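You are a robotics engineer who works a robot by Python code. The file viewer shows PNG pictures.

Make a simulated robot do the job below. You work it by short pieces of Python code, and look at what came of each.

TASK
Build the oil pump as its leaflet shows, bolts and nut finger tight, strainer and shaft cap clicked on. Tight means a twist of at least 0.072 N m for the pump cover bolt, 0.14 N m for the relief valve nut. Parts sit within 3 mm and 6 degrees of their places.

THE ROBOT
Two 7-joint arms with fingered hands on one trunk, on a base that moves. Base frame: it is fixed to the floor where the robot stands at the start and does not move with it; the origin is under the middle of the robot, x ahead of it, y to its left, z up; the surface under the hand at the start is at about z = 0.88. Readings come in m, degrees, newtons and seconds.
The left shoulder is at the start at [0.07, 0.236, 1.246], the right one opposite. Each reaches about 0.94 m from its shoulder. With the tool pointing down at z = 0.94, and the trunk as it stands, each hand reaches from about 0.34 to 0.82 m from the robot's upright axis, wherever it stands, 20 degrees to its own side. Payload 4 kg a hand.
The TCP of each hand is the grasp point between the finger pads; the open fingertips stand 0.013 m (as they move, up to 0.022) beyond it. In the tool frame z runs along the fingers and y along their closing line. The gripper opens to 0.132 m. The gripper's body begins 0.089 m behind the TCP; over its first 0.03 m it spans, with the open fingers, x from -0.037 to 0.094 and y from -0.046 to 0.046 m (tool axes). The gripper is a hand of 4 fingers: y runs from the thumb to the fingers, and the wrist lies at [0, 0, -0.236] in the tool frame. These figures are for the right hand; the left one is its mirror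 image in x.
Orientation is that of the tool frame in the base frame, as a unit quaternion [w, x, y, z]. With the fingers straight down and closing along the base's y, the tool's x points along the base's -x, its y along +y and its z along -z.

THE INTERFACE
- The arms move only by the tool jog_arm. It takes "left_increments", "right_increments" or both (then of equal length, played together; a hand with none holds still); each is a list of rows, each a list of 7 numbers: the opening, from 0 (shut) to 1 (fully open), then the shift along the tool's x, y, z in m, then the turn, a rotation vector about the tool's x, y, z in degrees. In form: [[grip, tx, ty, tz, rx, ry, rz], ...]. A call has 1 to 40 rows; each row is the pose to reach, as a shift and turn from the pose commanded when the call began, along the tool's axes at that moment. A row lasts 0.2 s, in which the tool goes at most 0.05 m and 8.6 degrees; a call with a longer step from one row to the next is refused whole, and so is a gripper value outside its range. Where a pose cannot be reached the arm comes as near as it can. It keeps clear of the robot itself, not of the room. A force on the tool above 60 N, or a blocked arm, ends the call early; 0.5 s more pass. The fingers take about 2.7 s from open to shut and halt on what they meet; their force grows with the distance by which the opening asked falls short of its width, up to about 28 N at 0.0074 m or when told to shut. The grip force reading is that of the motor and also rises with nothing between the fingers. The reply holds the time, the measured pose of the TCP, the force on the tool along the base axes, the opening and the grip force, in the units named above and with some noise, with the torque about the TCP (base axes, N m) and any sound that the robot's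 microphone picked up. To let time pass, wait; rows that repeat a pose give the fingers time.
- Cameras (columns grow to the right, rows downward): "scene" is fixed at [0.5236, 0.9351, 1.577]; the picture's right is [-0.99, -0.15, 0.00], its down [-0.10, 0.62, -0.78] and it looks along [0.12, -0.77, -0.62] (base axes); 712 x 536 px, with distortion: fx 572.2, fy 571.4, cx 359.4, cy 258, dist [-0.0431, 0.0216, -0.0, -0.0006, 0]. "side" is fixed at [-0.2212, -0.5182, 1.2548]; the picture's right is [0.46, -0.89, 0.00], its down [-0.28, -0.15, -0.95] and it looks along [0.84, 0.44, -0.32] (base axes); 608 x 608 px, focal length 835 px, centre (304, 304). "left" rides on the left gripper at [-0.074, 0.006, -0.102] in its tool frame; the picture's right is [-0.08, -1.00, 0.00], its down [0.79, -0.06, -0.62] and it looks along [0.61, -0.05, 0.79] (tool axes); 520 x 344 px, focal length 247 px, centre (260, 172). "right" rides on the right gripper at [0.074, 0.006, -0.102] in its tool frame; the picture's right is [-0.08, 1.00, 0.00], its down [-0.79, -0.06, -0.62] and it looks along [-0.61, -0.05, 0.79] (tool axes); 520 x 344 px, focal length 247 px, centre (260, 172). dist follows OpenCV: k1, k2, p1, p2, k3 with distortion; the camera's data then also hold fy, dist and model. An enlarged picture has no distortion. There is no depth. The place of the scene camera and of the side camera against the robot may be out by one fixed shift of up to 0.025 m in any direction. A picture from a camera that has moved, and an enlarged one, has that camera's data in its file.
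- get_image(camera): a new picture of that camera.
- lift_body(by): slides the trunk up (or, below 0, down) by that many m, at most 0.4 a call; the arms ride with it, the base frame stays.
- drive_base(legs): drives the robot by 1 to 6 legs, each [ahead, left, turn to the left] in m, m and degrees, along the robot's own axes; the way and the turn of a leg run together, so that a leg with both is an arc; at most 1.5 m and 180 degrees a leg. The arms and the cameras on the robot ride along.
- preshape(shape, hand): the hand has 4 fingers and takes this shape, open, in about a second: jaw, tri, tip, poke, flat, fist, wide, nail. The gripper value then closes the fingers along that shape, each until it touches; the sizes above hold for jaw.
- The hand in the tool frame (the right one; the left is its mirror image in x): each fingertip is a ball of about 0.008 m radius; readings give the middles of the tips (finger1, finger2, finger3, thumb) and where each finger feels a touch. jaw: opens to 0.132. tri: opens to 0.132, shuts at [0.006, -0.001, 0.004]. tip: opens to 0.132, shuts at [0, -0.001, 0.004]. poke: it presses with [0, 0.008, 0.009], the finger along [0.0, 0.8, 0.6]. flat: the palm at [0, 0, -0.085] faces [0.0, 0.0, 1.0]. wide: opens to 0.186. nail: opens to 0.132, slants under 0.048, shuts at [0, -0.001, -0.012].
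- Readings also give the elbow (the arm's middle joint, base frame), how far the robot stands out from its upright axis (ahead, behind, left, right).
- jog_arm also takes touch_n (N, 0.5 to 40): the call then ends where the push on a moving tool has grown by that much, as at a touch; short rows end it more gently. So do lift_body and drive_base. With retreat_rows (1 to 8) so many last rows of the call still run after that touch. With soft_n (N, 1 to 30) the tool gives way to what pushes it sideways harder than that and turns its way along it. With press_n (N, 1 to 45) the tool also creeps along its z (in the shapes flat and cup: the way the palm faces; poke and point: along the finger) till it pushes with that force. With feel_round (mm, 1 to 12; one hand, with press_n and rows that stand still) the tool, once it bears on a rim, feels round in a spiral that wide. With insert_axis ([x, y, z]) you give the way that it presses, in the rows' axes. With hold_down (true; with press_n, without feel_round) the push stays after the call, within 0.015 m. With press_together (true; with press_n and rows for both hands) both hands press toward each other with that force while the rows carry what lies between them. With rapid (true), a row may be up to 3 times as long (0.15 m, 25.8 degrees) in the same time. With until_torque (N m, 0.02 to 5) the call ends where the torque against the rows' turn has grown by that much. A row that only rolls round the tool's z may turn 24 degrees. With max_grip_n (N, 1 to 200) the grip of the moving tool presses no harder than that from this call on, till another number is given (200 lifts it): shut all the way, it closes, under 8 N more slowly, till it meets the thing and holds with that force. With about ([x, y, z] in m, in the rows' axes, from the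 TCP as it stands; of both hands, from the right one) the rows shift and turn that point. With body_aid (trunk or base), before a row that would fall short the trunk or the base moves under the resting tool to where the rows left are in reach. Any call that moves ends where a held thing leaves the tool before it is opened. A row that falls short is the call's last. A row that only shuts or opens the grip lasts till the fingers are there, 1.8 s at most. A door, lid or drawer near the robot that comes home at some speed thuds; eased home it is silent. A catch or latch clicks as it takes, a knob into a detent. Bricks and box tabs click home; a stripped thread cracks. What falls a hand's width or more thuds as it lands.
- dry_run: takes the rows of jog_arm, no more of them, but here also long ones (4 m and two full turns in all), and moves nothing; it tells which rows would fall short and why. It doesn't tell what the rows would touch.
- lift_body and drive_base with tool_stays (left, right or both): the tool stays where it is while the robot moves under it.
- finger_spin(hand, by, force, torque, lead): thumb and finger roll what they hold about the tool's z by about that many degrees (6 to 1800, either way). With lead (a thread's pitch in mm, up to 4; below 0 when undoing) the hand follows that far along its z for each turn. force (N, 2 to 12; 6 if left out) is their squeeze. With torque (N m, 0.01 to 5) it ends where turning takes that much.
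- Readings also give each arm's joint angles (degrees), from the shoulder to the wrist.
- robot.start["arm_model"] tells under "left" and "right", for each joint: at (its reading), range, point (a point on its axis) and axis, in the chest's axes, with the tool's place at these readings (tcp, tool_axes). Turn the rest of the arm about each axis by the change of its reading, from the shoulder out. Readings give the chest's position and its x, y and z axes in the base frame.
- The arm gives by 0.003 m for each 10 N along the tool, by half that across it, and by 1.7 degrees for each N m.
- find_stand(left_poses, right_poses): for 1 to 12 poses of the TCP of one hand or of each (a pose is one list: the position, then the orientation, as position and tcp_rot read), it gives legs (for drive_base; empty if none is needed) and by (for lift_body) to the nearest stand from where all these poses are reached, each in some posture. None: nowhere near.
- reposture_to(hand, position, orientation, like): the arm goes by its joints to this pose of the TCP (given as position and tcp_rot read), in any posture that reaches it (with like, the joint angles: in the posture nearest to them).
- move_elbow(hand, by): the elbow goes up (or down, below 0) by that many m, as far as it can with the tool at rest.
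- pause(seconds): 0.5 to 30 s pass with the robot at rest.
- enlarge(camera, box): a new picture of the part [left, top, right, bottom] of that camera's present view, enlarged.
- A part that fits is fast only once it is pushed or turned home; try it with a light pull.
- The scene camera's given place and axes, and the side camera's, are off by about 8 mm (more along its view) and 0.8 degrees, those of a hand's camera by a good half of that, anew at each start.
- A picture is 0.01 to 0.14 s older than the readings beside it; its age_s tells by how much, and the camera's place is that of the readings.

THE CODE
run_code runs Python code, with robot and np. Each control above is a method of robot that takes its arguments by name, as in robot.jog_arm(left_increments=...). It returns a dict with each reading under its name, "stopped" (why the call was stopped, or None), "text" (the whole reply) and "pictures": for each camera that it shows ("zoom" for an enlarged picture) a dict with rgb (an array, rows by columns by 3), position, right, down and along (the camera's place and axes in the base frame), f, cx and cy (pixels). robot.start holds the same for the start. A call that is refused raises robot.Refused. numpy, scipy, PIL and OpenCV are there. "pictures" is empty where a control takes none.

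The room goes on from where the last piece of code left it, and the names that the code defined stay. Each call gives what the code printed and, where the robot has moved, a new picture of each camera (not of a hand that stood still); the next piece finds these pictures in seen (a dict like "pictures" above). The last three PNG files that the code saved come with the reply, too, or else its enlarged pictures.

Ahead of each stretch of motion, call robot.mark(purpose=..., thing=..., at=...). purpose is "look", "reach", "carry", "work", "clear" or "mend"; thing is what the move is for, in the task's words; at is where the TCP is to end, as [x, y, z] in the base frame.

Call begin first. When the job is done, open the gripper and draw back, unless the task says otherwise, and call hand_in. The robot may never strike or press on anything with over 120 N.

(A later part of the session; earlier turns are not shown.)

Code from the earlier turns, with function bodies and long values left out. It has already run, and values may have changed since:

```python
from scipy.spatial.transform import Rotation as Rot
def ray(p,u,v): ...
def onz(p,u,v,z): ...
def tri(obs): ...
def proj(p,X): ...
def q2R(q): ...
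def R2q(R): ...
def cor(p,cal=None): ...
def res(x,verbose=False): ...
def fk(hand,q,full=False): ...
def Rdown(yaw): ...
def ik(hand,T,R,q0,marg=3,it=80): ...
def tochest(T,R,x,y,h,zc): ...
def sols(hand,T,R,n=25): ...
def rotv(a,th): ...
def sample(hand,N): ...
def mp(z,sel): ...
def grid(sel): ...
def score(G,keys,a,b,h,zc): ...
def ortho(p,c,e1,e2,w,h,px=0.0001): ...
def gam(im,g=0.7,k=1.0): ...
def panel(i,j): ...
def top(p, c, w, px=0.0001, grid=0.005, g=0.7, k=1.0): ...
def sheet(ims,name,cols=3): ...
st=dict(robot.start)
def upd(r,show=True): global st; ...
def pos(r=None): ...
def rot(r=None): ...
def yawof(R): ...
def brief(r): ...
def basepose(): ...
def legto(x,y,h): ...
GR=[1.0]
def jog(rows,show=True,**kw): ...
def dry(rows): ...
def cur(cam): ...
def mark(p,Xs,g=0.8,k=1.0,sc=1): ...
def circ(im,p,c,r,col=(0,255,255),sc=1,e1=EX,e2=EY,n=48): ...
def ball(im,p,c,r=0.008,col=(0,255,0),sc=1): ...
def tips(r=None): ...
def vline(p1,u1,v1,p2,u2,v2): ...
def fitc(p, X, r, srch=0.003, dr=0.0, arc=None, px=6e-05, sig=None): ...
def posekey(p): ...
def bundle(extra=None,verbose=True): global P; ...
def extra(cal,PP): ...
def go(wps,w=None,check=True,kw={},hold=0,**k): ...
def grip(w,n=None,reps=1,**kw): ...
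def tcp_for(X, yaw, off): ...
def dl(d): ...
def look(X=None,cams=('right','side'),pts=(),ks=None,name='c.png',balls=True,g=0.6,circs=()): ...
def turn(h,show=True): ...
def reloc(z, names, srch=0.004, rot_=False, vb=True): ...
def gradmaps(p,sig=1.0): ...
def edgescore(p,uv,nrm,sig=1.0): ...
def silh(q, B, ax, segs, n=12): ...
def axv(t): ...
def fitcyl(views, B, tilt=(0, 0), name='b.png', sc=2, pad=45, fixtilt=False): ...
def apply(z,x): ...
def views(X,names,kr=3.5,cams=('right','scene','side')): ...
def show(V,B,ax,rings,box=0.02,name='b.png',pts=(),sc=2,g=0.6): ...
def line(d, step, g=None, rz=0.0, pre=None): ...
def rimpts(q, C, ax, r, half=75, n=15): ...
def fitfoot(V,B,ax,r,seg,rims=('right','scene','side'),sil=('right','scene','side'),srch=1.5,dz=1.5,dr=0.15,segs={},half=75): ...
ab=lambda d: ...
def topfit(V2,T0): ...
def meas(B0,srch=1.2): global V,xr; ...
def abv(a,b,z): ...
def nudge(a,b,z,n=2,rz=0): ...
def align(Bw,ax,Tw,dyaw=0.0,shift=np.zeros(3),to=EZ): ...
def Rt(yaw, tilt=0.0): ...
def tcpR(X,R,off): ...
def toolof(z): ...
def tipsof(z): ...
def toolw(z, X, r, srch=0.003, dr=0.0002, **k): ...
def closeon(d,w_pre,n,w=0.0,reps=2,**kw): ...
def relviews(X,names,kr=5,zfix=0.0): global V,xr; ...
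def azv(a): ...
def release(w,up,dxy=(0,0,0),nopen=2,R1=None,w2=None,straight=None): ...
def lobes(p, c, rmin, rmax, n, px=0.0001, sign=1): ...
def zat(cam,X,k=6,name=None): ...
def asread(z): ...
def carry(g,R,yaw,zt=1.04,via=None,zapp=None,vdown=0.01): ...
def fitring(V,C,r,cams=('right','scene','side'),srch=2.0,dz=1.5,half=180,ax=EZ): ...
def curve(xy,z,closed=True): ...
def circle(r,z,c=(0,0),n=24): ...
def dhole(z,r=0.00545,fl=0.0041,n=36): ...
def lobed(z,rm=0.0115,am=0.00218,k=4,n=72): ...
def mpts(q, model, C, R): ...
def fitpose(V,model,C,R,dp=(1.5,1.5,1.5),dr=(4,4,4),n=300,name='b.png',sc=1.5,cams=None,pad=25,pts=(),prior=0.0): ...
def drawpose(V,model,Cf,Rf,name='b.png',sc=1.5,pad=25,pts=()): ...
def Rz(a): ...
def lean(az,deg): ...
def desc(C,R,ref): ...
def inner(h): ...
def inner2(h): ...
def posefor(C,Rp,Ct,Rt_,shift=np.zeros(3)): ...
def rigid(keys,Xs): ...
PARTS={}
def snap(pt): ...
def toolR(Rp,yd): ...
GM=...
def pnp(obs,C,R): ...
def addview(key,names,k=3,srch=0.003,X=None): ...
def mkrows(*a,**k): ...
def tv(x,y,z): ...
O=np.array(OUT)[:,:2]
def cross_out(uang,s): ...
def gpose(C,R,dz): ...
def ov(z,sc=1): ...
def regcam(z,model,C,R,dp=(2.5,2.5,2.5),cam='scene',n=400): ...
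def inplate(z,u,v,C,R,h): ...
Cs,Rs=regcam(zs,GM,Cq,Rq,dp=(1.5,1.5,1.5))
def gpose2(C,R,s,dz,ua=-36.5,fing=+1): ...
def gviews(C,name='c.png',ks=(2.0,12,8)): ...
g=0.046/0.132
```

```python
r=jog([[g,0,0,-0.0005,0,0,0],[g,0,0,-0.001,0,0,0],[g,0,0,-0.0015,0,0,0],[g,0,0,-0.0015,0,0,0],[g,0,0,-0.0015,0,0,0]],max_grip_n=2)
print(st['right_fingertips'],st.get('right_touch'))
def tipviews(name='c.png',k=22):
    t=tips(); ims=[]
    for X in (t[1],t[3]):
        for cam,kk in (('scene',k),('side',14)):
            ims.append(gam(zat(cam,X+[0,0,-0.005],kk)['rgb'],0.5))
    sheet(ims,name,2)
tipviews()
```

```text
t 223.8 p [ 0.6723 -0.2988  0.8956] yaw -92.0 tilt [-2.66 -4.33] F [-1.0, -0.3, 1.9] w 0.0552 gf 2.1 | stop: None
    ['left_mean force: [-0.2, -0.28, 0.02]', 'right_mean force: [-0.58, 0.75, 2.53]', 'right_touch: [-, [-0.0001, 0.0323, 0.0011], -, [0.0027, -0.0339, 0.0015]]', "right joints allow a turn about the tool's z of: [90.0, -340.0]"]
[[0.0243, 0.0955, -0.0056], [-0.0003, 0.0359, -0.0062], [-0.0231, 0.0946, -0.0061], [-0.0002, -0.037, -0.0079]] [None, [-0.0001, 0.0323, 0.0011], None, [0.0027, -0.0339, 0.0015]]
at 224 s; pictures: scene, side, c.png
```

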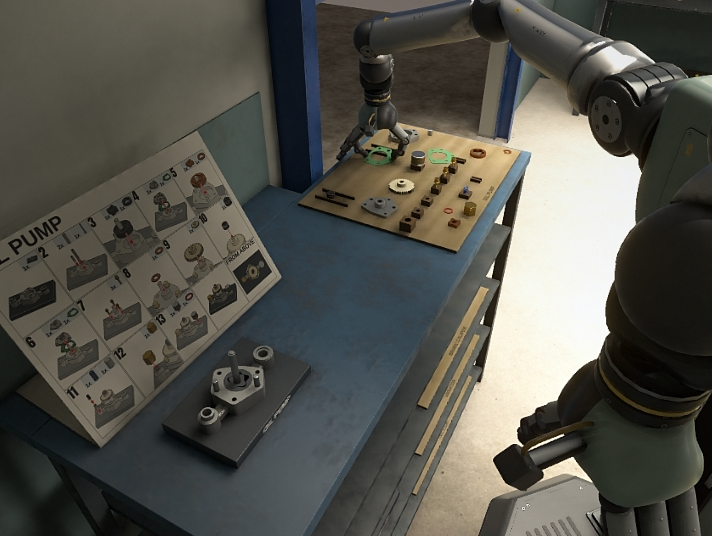

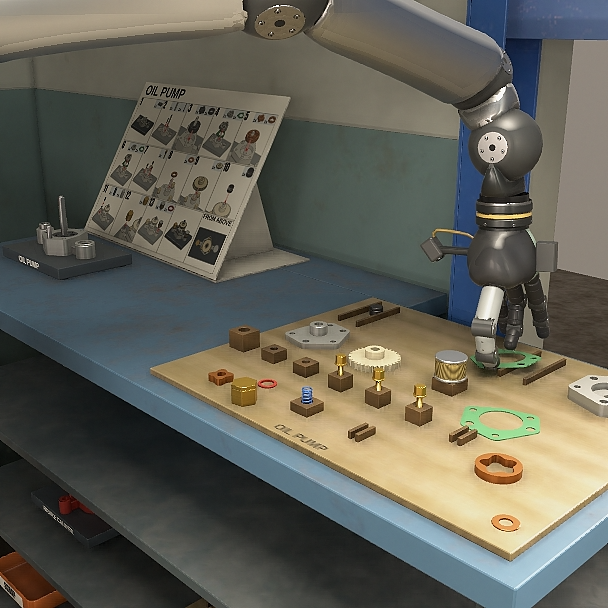

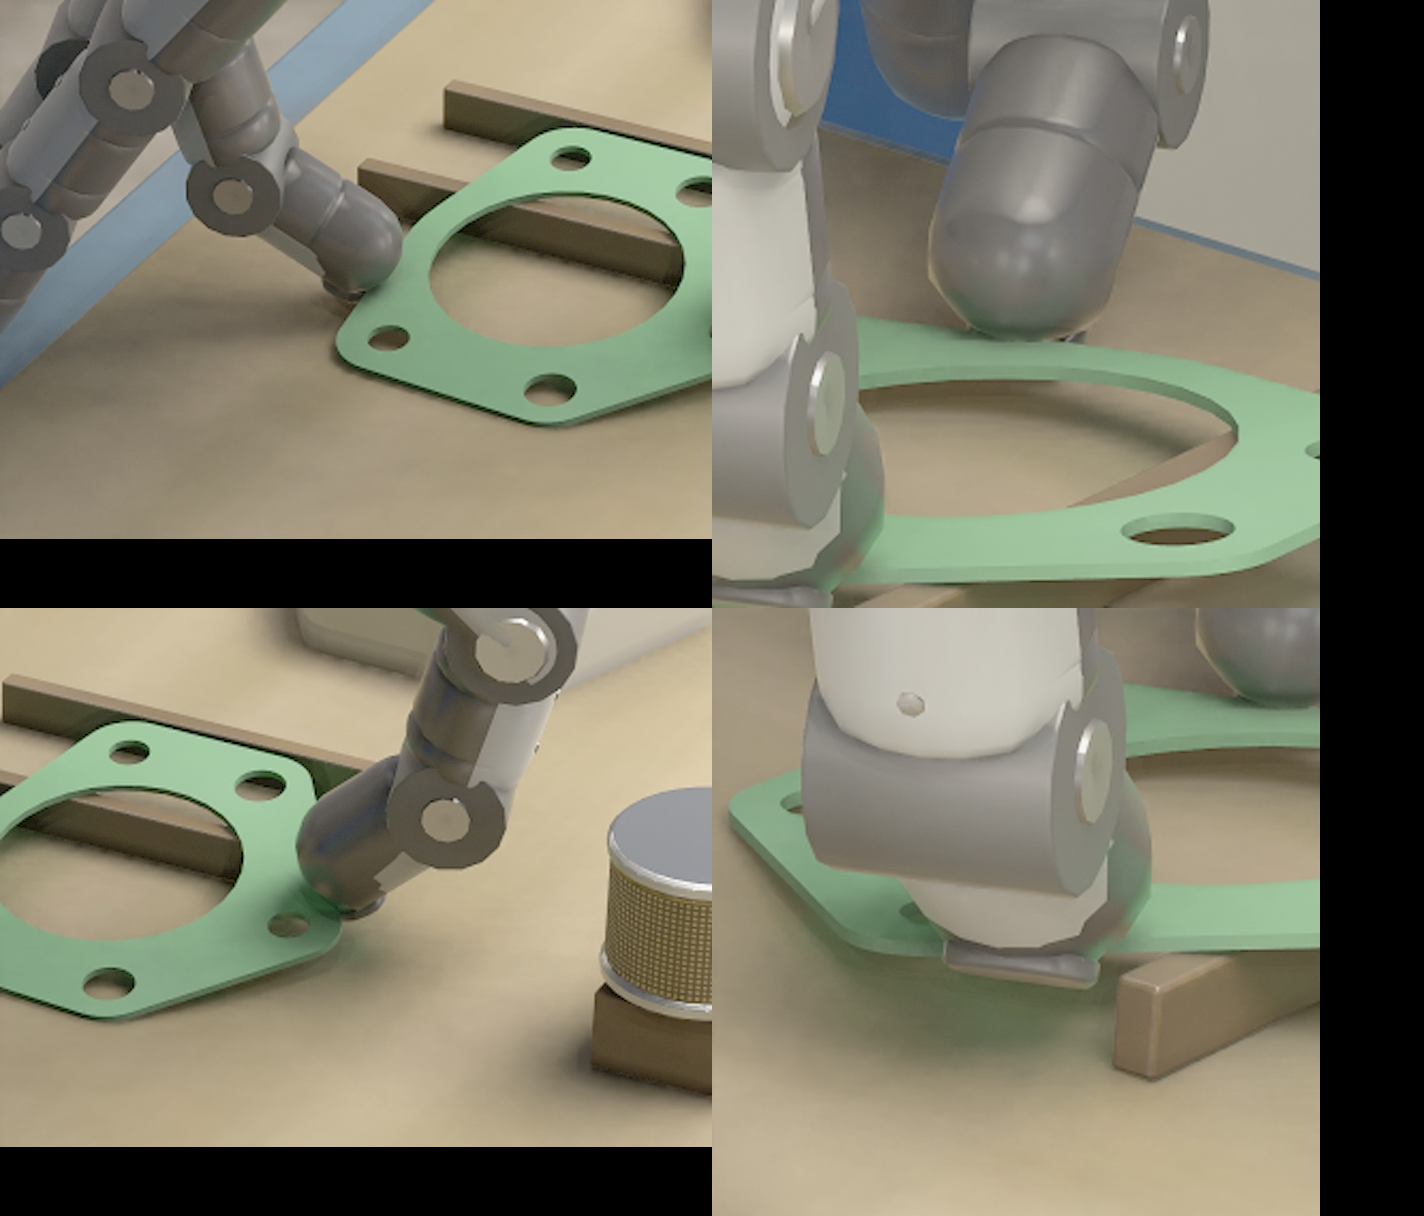

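```python
r=jog([[g,0,0,-0.0005,0,0,0],[g,0,0,-0.001,0,0,0],[g,0,0,-0.0015,0,0,0],[g,0,0,-0.0015,0,0,0],[g,0,0,-0.0015,0,0,0]],max_grip_n=2)
print(st['right_fingertips'],st.get('right_touch'))
Vg=gviews(Cs)
```

```text
t 224.9 p [ 0.6722 -0.2987  0.8961] yaw -92.0 tilt [-2.66 -4.33] F [0.0, 0.7, 1.5] w 0.0552 gf 2.4 | stop: None
    ['left_mean force: [0.03, 0.19, 0.28]', 'right_mean force: [-0.63, 0.37, 1.93]', 'right_touch: [-, [0.0013, 0.0315, 0.0017], -, [0.003, -0.0334, 0.0009]]', "right joints allow a turn about the tool's z of: [90.0, -340.0]"]
[[0.0243, 0.0955, -0.0056], [0.0001, 0.0355, -0.0056], [-0.0231, 0.0946, -0.0061], [-0.0002, -0.037, -0.0079]] [None, [0.0013, 0.0315, 0.0017], None, [0.003, -0.0334, 0.0009]]
at 225 s; pictures: scene, side, c.png
```

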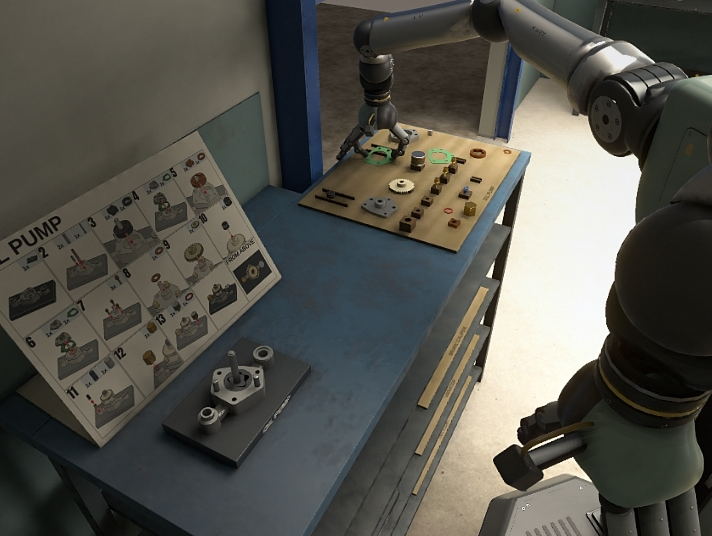

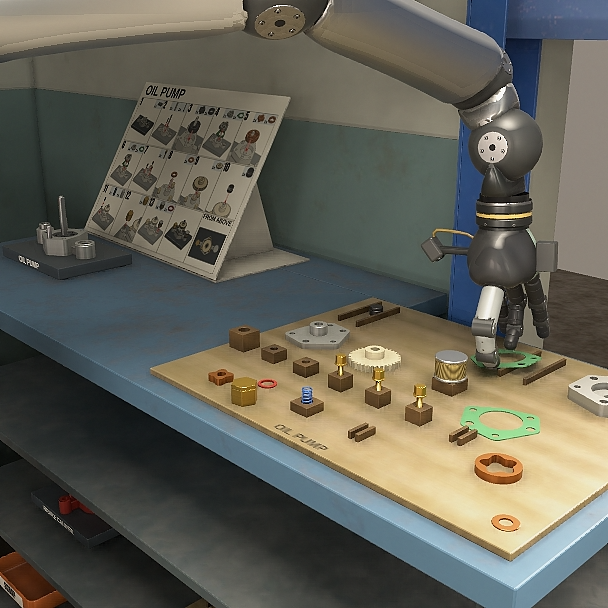

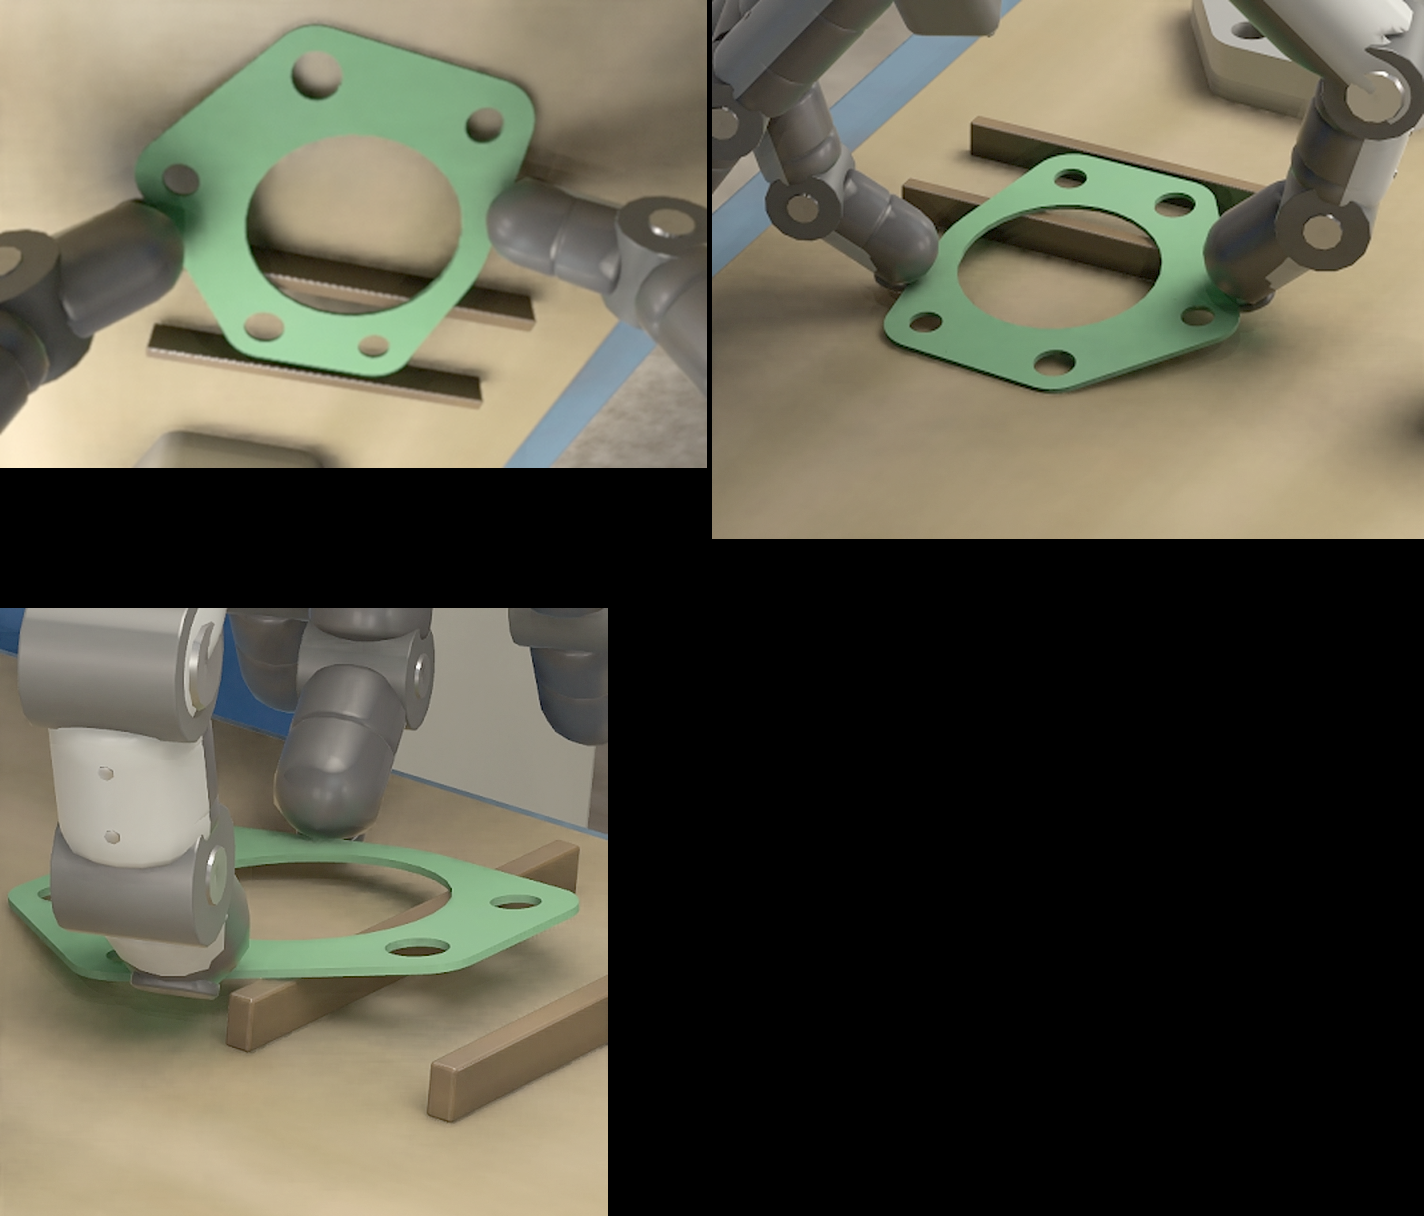

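```python
robot.mark(purpose="carry",thing="gasket",at=list(map(float,pos()+[0,0,0.004])))
r=jog([[g,0,0,-0.0005*i,0,0,0] for i in range(1,9)]+[[g,0,0,-0.004,0,0,0]]*2,max_grip_n=2)
print(st['right_fingertips'],st.get('right_touch'))
Vg=gviews(Cs)
```

```text
t 227.0 p [ 0.6737 -0.3003  0.8978] yaw -92.0 tilt [-2.74 -4.25] F [-0.4, 0.8, 0.7] w 0.0555 gf 2.0 | stop: None
    ['left_mean force: [0.42, 0.2, -0.2]', 'right_mean force: [0.04, 0.11, -0.15]', 'right_touch: [-, [0.0033, 0.0331, 0.0023], -, [0.0039, -0.034, 0.0013]]', "right joints allow a turn about the tool's z of: [100.0, -340.0]"]
[[0.0243, 0.0955, -0.0056], [0.0, 0.0348, -0.0047], [-0.0231, 0.0946, -0.0061], [0.0002, -0.0358, -0.0077]] [None, [0.0033, 0.0331, 0.0023], None, [0.0039, -0.034, 0.0013]]
at 227 s; pictures: scene, right, side, c.png
```

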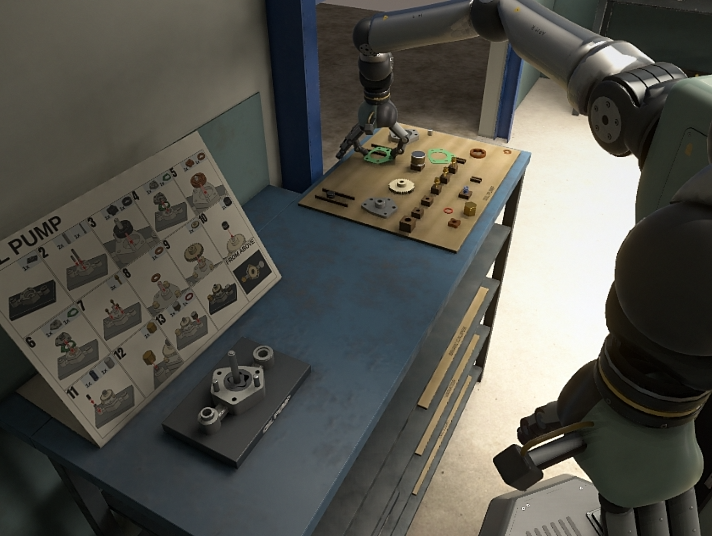

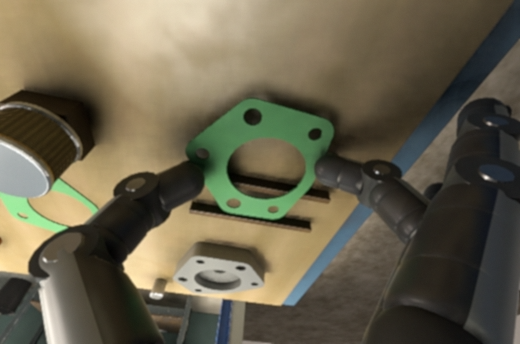

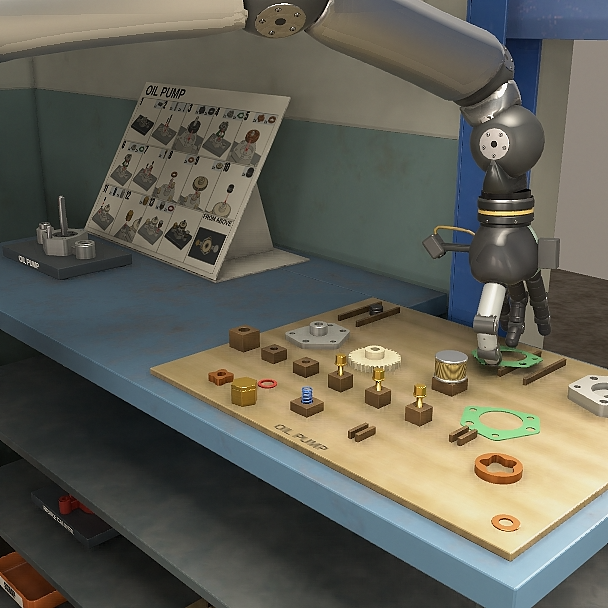

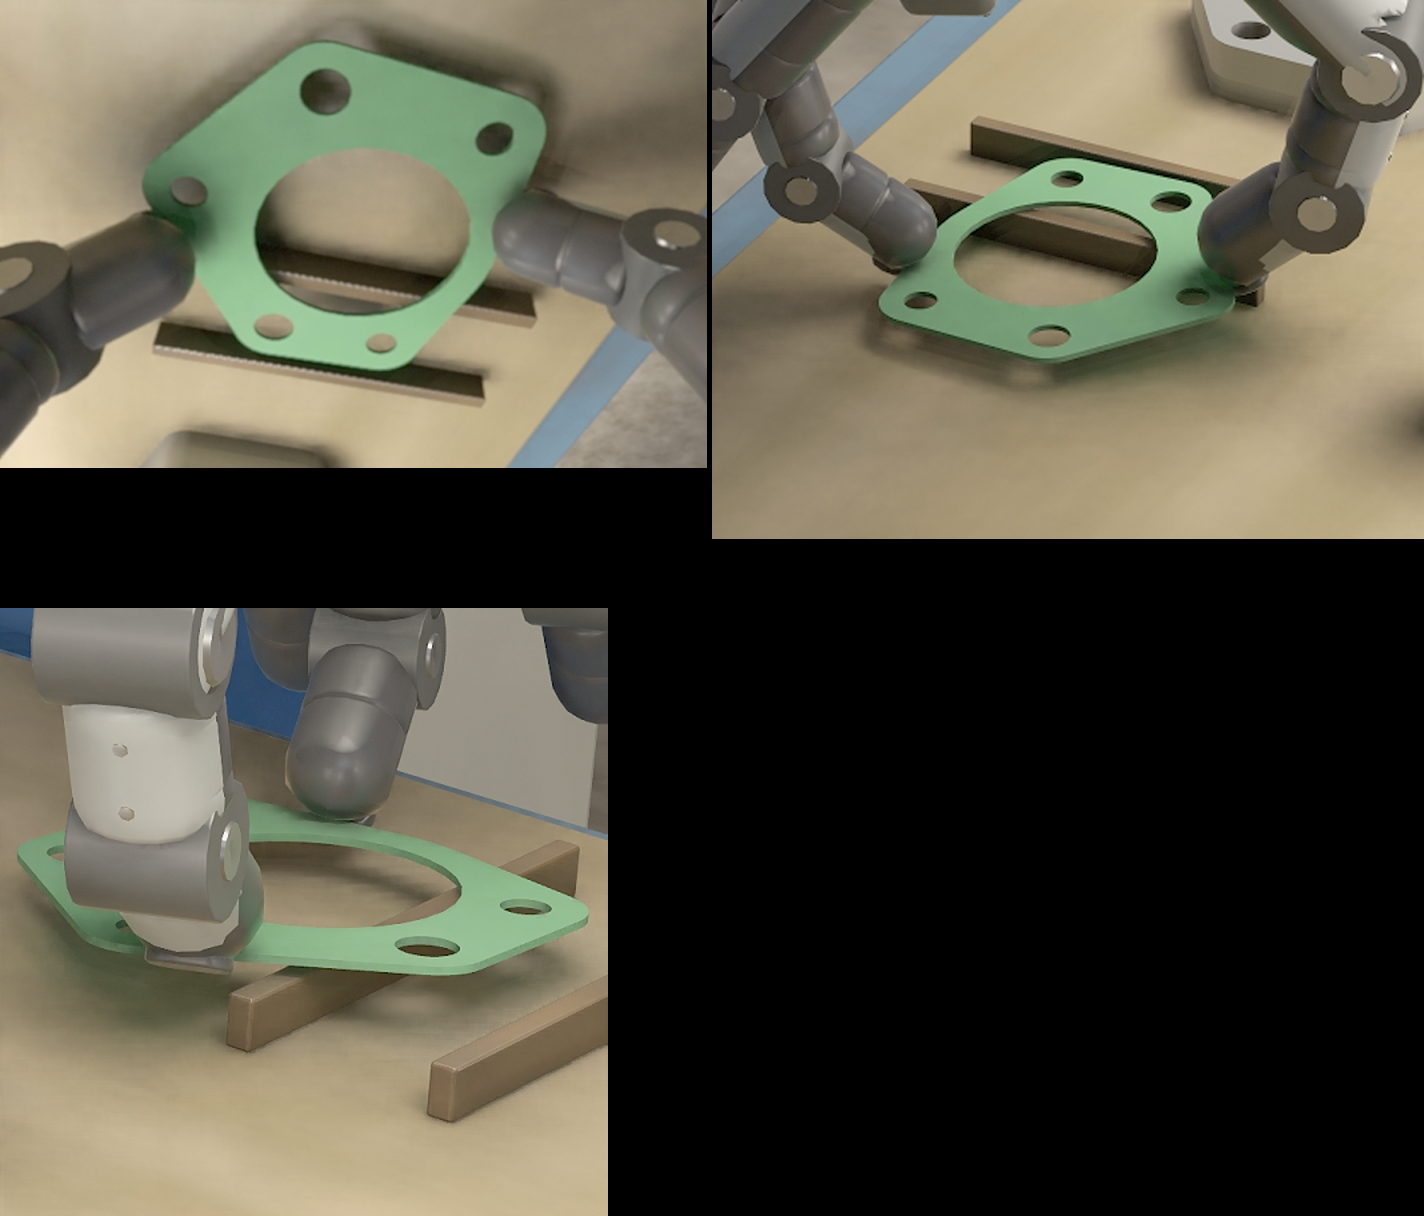

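```python
r=jog(line([0,0,0.008],0.0012)+[[g,*dl([0,0,0.008]),0,0,0]]*2,max_grip_n=2)
print(st['right_fingertips'],st.get('right_touch'))
Vg=gviews(Cs+[0,0,0.008])
```

```text
t 228.9 p [ 0.6717 -0.2971  0.9067] yaw -92.0 tilt [-2.74 -4.25] F [-0.5, 0.6, -0.6] w 0.055 gf 2.2 | stop: None
    ['left_mean force: [0.48, 0.2, -0.34]', 'right_mean force: [0.04, -0.08, -0.3]', 'right_touch: [-, [0.0038, 0.0328, 0.0017], -, -]', "right joints allow a turn about the tool's z of: [90.0, -350.0]"]
[[0.0243, 0.0955, -0.0056], [0.0, 0.0342, -0.0059], [-0.0231, 0.0946, -0.0061], [0.0005, -0.035, -0.0079]] [None, [0.0038, 0.0328, 0.0017], None, None]
at 229 s; pictures: scene, right, side, c.png
```

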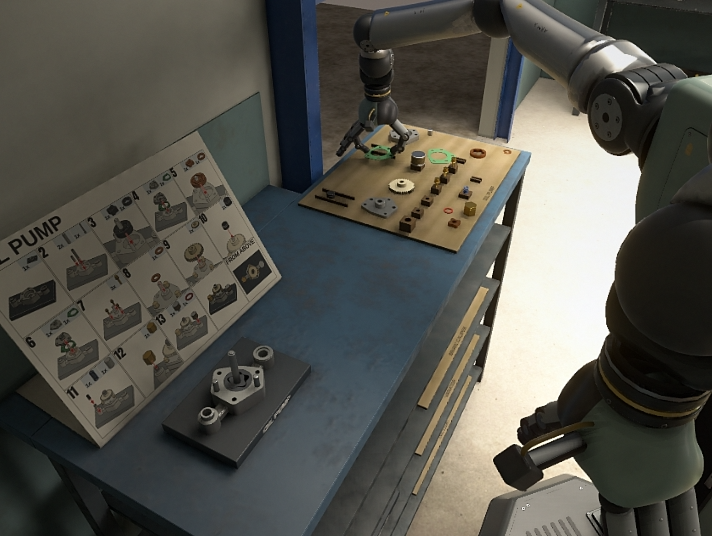

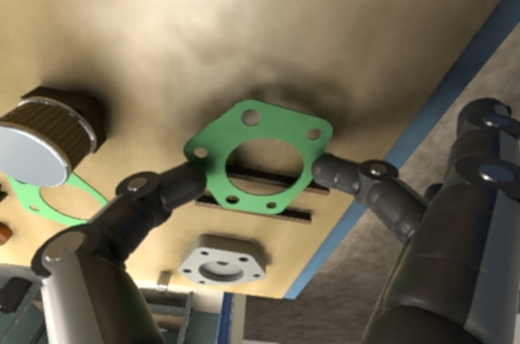

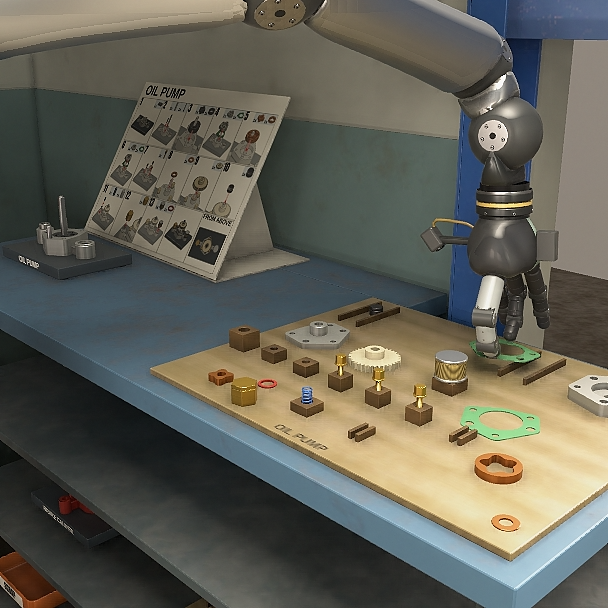

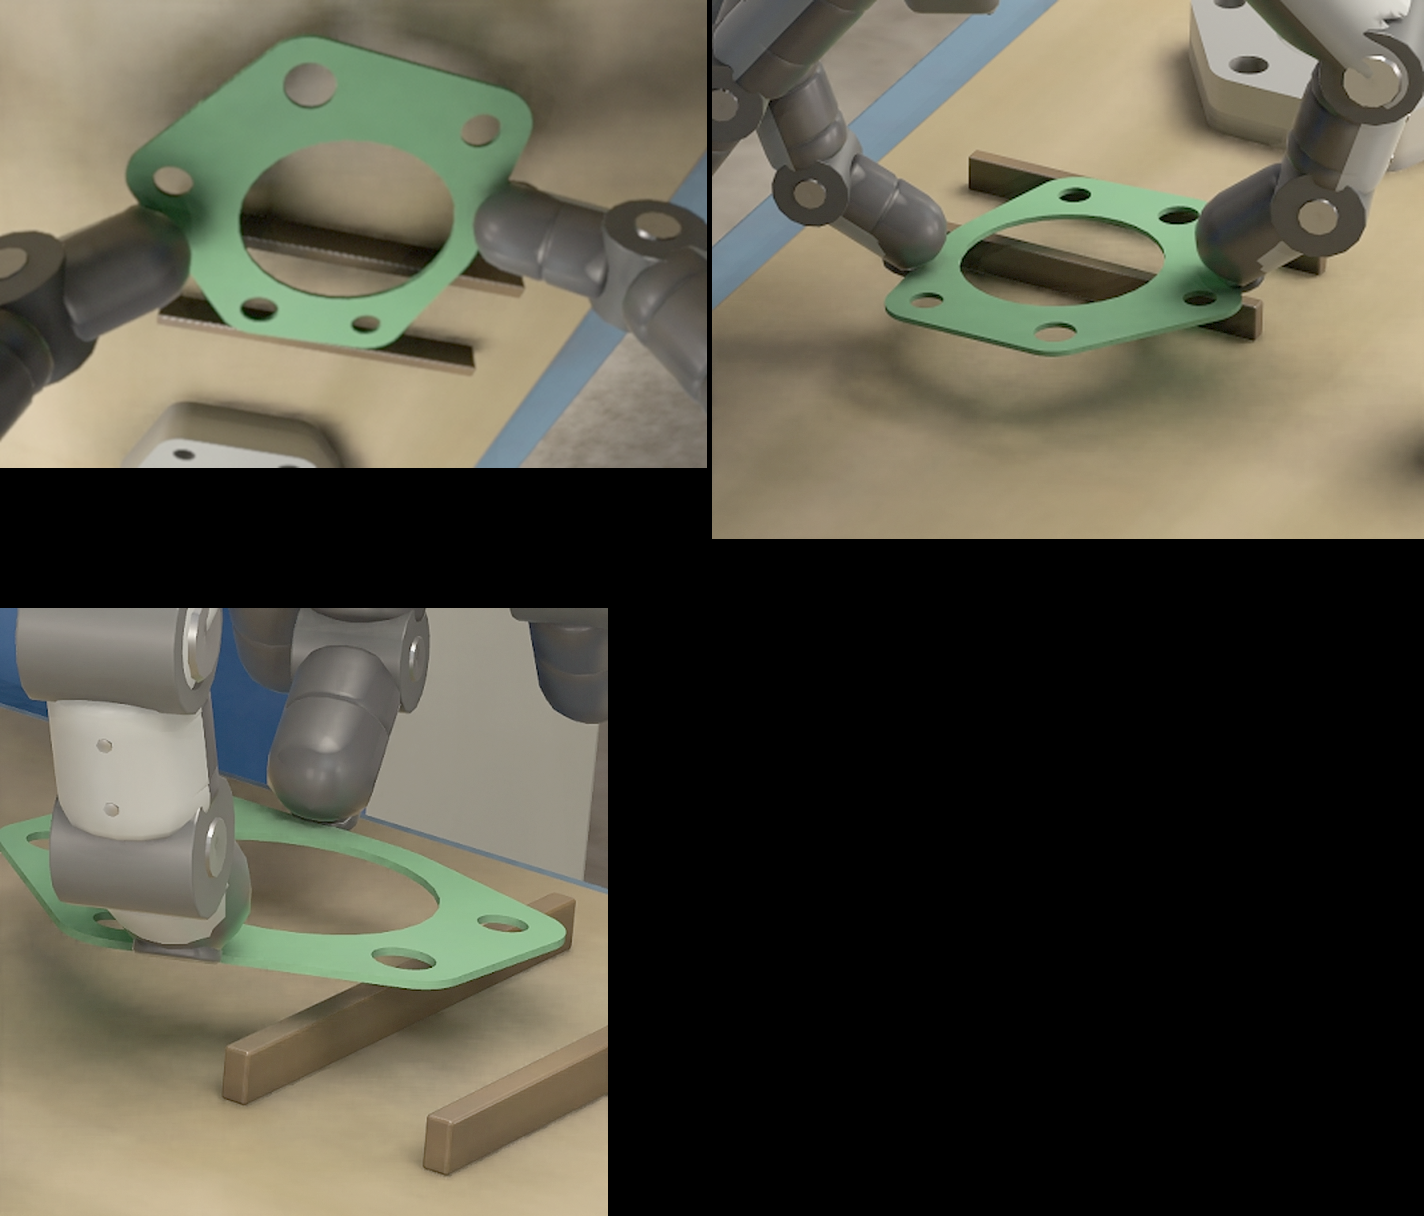

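```python
C0=Cs+[0,0,0.009]; R0=Rot.from_rotvec(np.radians(5)*azv(-2)).as_matrix()@Rot.from_rotvec(np.radians(2.7)*azv(88)).as_matrix()@Rz(304.6)
Vg={'right':zat('right',C0,1.8),'side':zat('side',C0,6),'scene':zat('scene',C0,9)}
out=fitpose(Vg,GM,C0,R0,dp=(3,3,4),dr=(5,5,3),n=1500)
Cq,Rq=out[0],out[1]
print(out[0],desc(out[0],out[1],C0))
print('in tool',rot().T@(Cq-pos())*1e3, np.round(rot().T@Rq,3))
print('lowest',min((Cq+Rq@np.r_[o,-0.0015])[2] for o in O))
tipviews()
```

```text
at [-2.03  4.48  2.82] lean 3.5 toward -31 turn 304.2
[ 0.674  -0.3009  0.906 ] None
in tool [-3.6394  2.4532  0.8831] [[-0.802  0.589 -0.105]
 [ 0.591  0.806  0.007]
 [ 0.089 -0.056 -0.994]]
lowest 0.9027340215739914
at 229 s; pictures: b.png, c.png
```

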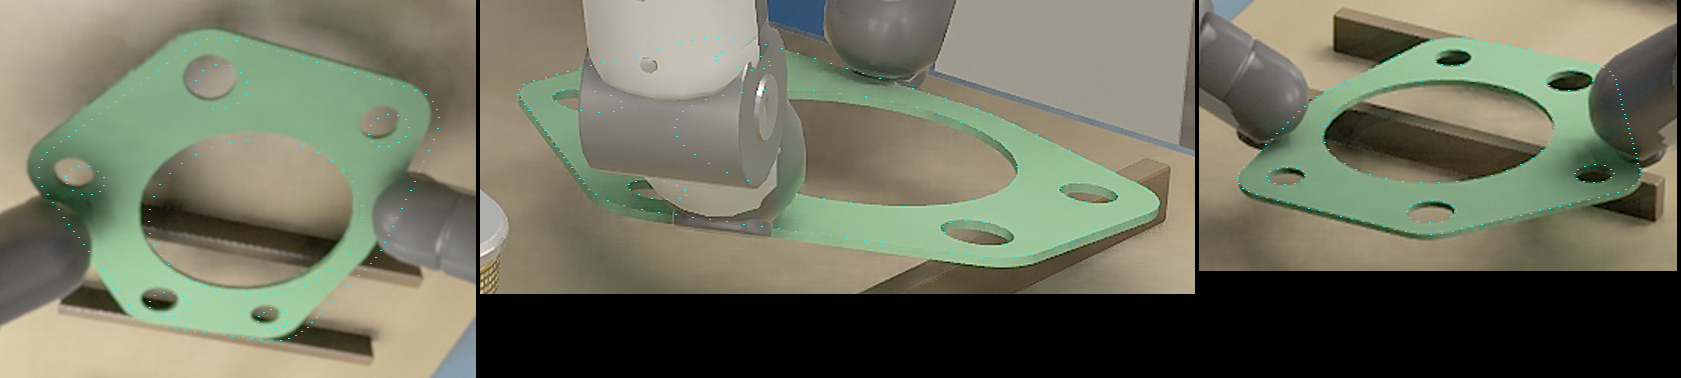

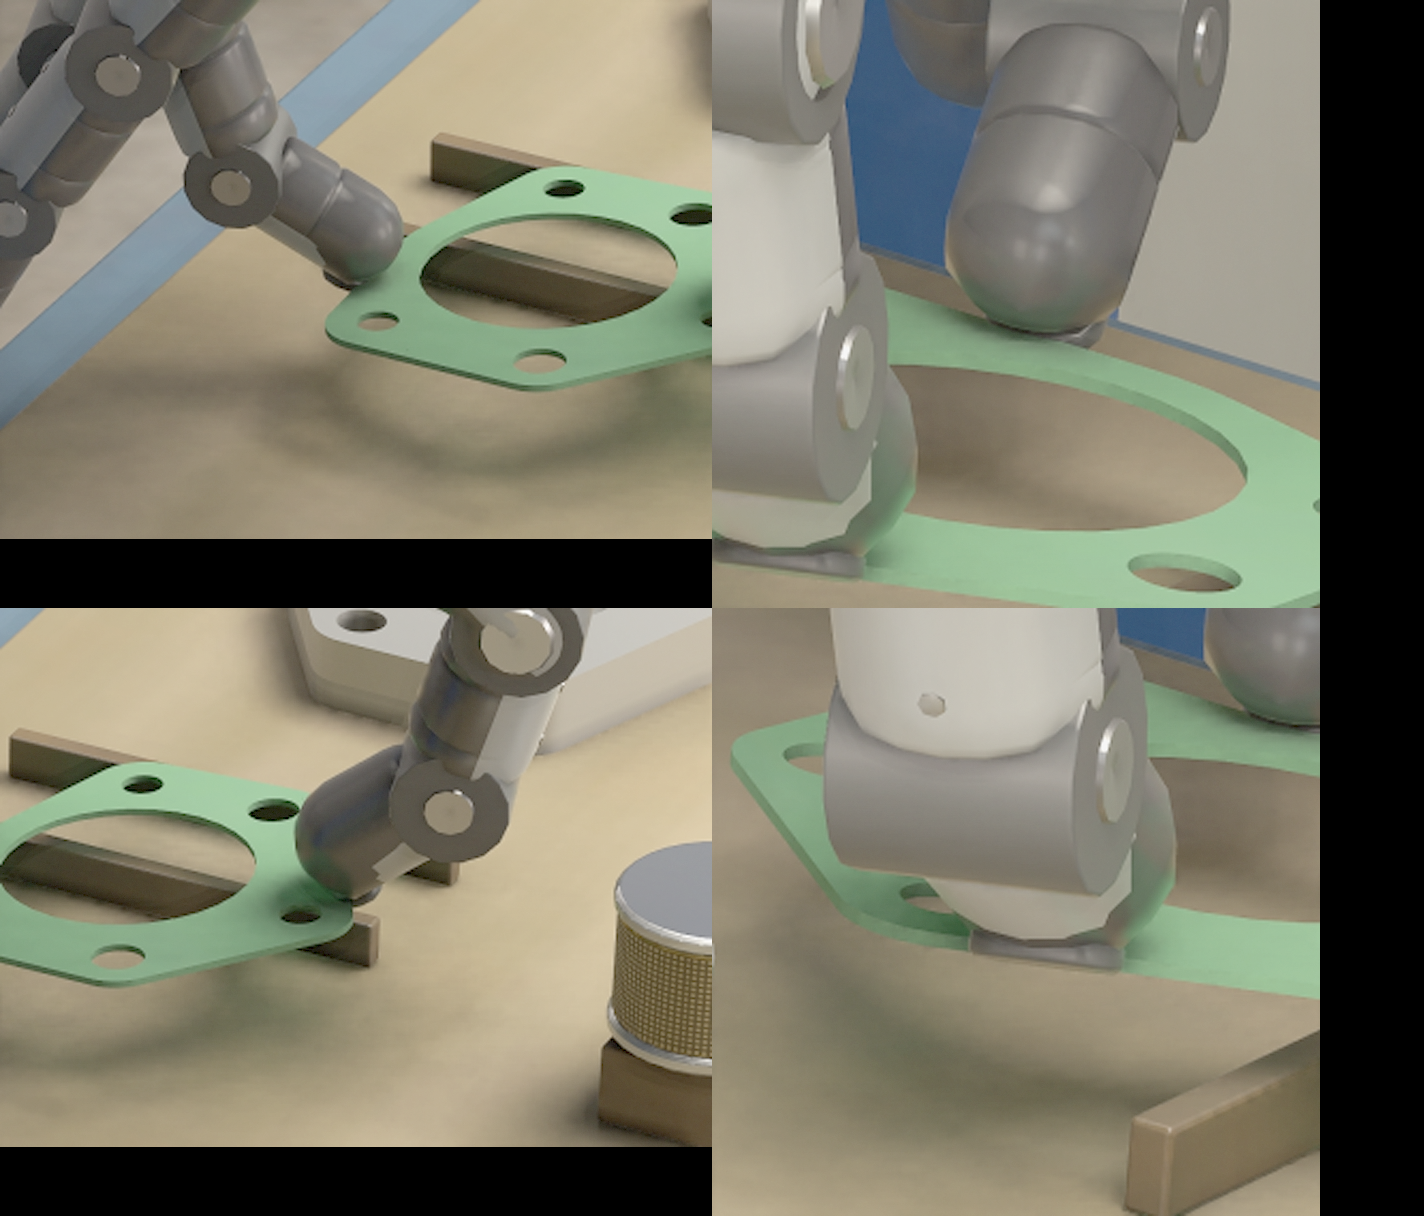

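```python
t0=tips().copy(); a=zat('side',t0[3]+[0,0,-0.005],14)['rgb']; a2=zat('side',t0[1]+[0,0,-0.005],14)['rgb']
r=robot.pause(seconds=4); upd(r)
print(st['right_fingertips'],st.get('right_touch'))
b=zat('side',t0[3]+[0,0,-0.005],14)['rgb']; b2=zat('side',t0[1]+[0,0,-0.005],14)['rgb']
sheet([gam(x,0.5) for x in (a,b,a2,b2)],'c.png',2)
```

```text
t 232.9 p [ 0.6717 -0.2972  0.9065] yaw -92.0 tilt [-2.74 -4.25] F [0.0, 0.5, 0.4] w 0.0461 gf 0.1 | stop: None
    ['left_mean force: [-0.01, 0.06, -0.05]', 'right_mean force: [-0.19, -0.09, 0.11]']
[[0.0226, 0.0975, -0.0078], [0.0006, 0.0297, -0.0106], [-0.023, 0.0987, -0.0075], [0.0007, -0.032, -0.0122]] None
at 233 s; pictures: scene, right, side, c.png
```

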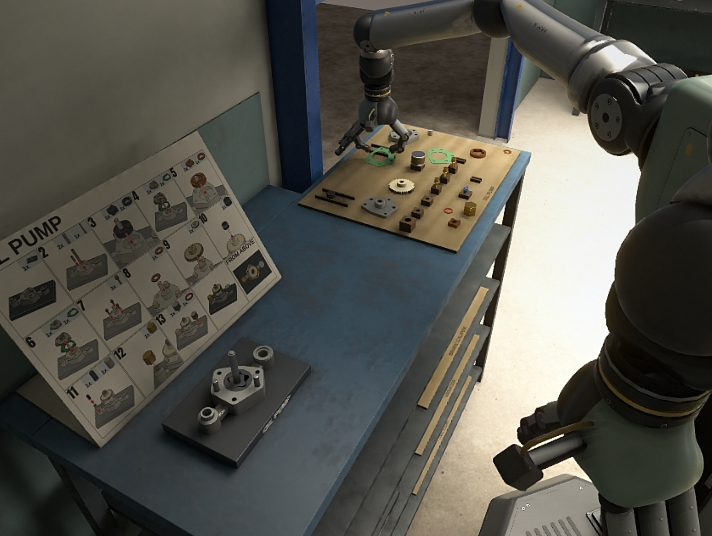

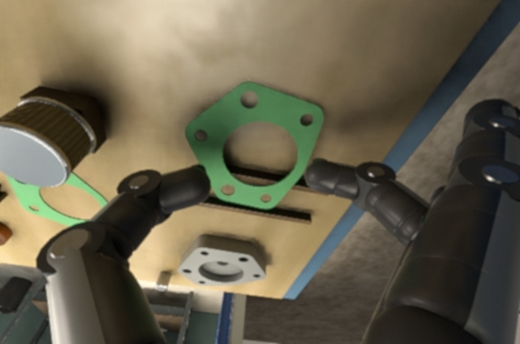

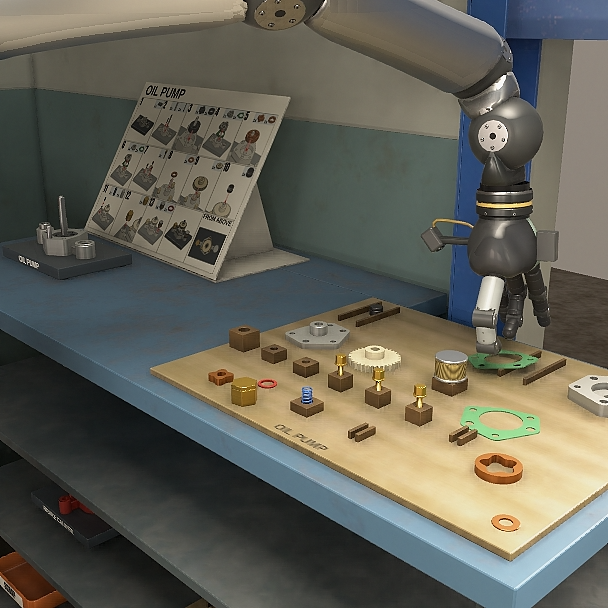

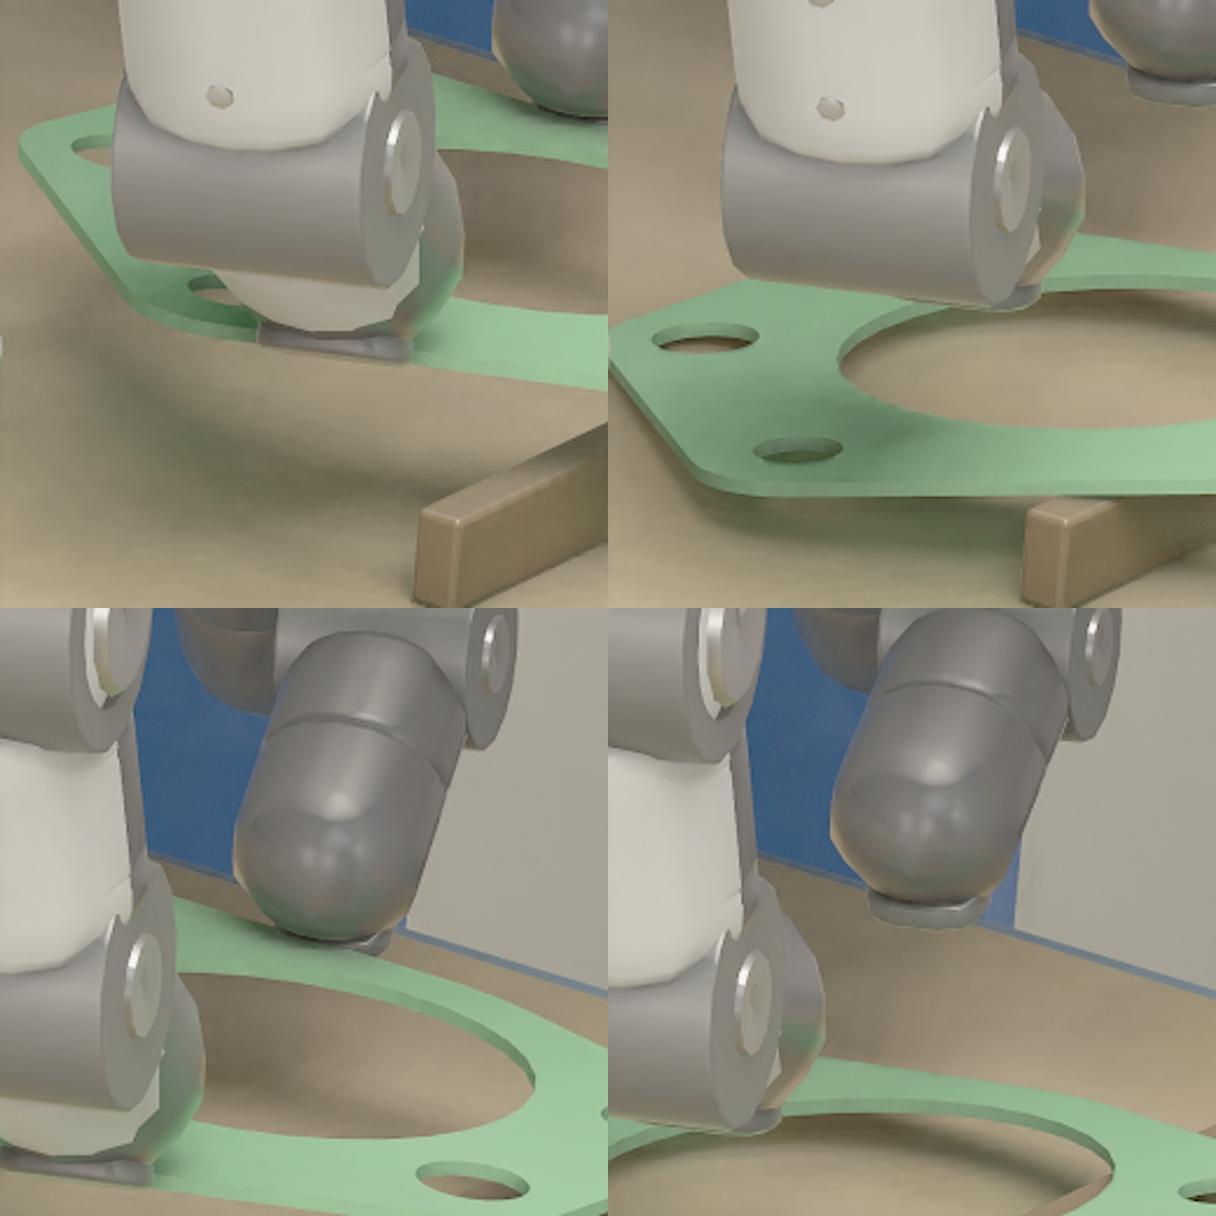

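```python
C0=Cs.copy(); R0=Rs.copy()
Vg={'right':zat('right',C0,1.8),'side':zat('side',C0,6),'scene':zat('scene',C0,9)}
out=fitpose(Vg,GM,C0,R0,dp=(4,4,1.5),dr=(1.5,1.5,5),n=1200)
Cq,Rq=out[0],out[1]
print(out[0],desc(out[0],out[1],C0))
print(PARTS)
zs=zat('scene',[0.628,-0.42,0.9],12); zd=zat('side',[0.628,-0.42,0.9],6)
sheet([gam(zs['rgb'],0.7),gam(zd['rgb'],0.7)],'c.png',2)
```

```text
at [-4.88  4.52  1.26] lean 8.5 toward 70 turn 302.5
[ 0.6713 -0.2999  0.8954] None
{'g': (array([ 0.5274, -0.3366,  0.8899]), array([[ 0.9282,  0.372 , -0.0001],
       [-0.372 ,  0.9282, -0.0001],
       [ 0.    ,  0.0001,  1.    ]])), 'h': (array([ 0.6699, -0.3077,  0.8965]), array([[ 0.9434,  0.3274,  0.0539],
       [-0.3318,  0.9309,  0.1528],
       [-0.0001, -0.1621,  0.9868]])), 'm': (array([ 0.6251, -0.4274,  0.9019]), array([[-0.2989,  0.9543, -0.    ],
       [-0.9543, -0.2989,  0.    ],
       [ 0.    ,  0.    ,  1.    ]])), 'c': (array([ 0.6456, -0.0824,  0.8957]), array([[ 0.8791, -0.4765, -0.0002],
       [ 0.4765,  0.8791,  0.0001],
       [ 0.0001, -0.0001,  1.    ]]))}
at 233 s; pictures: b.png, c.png
```

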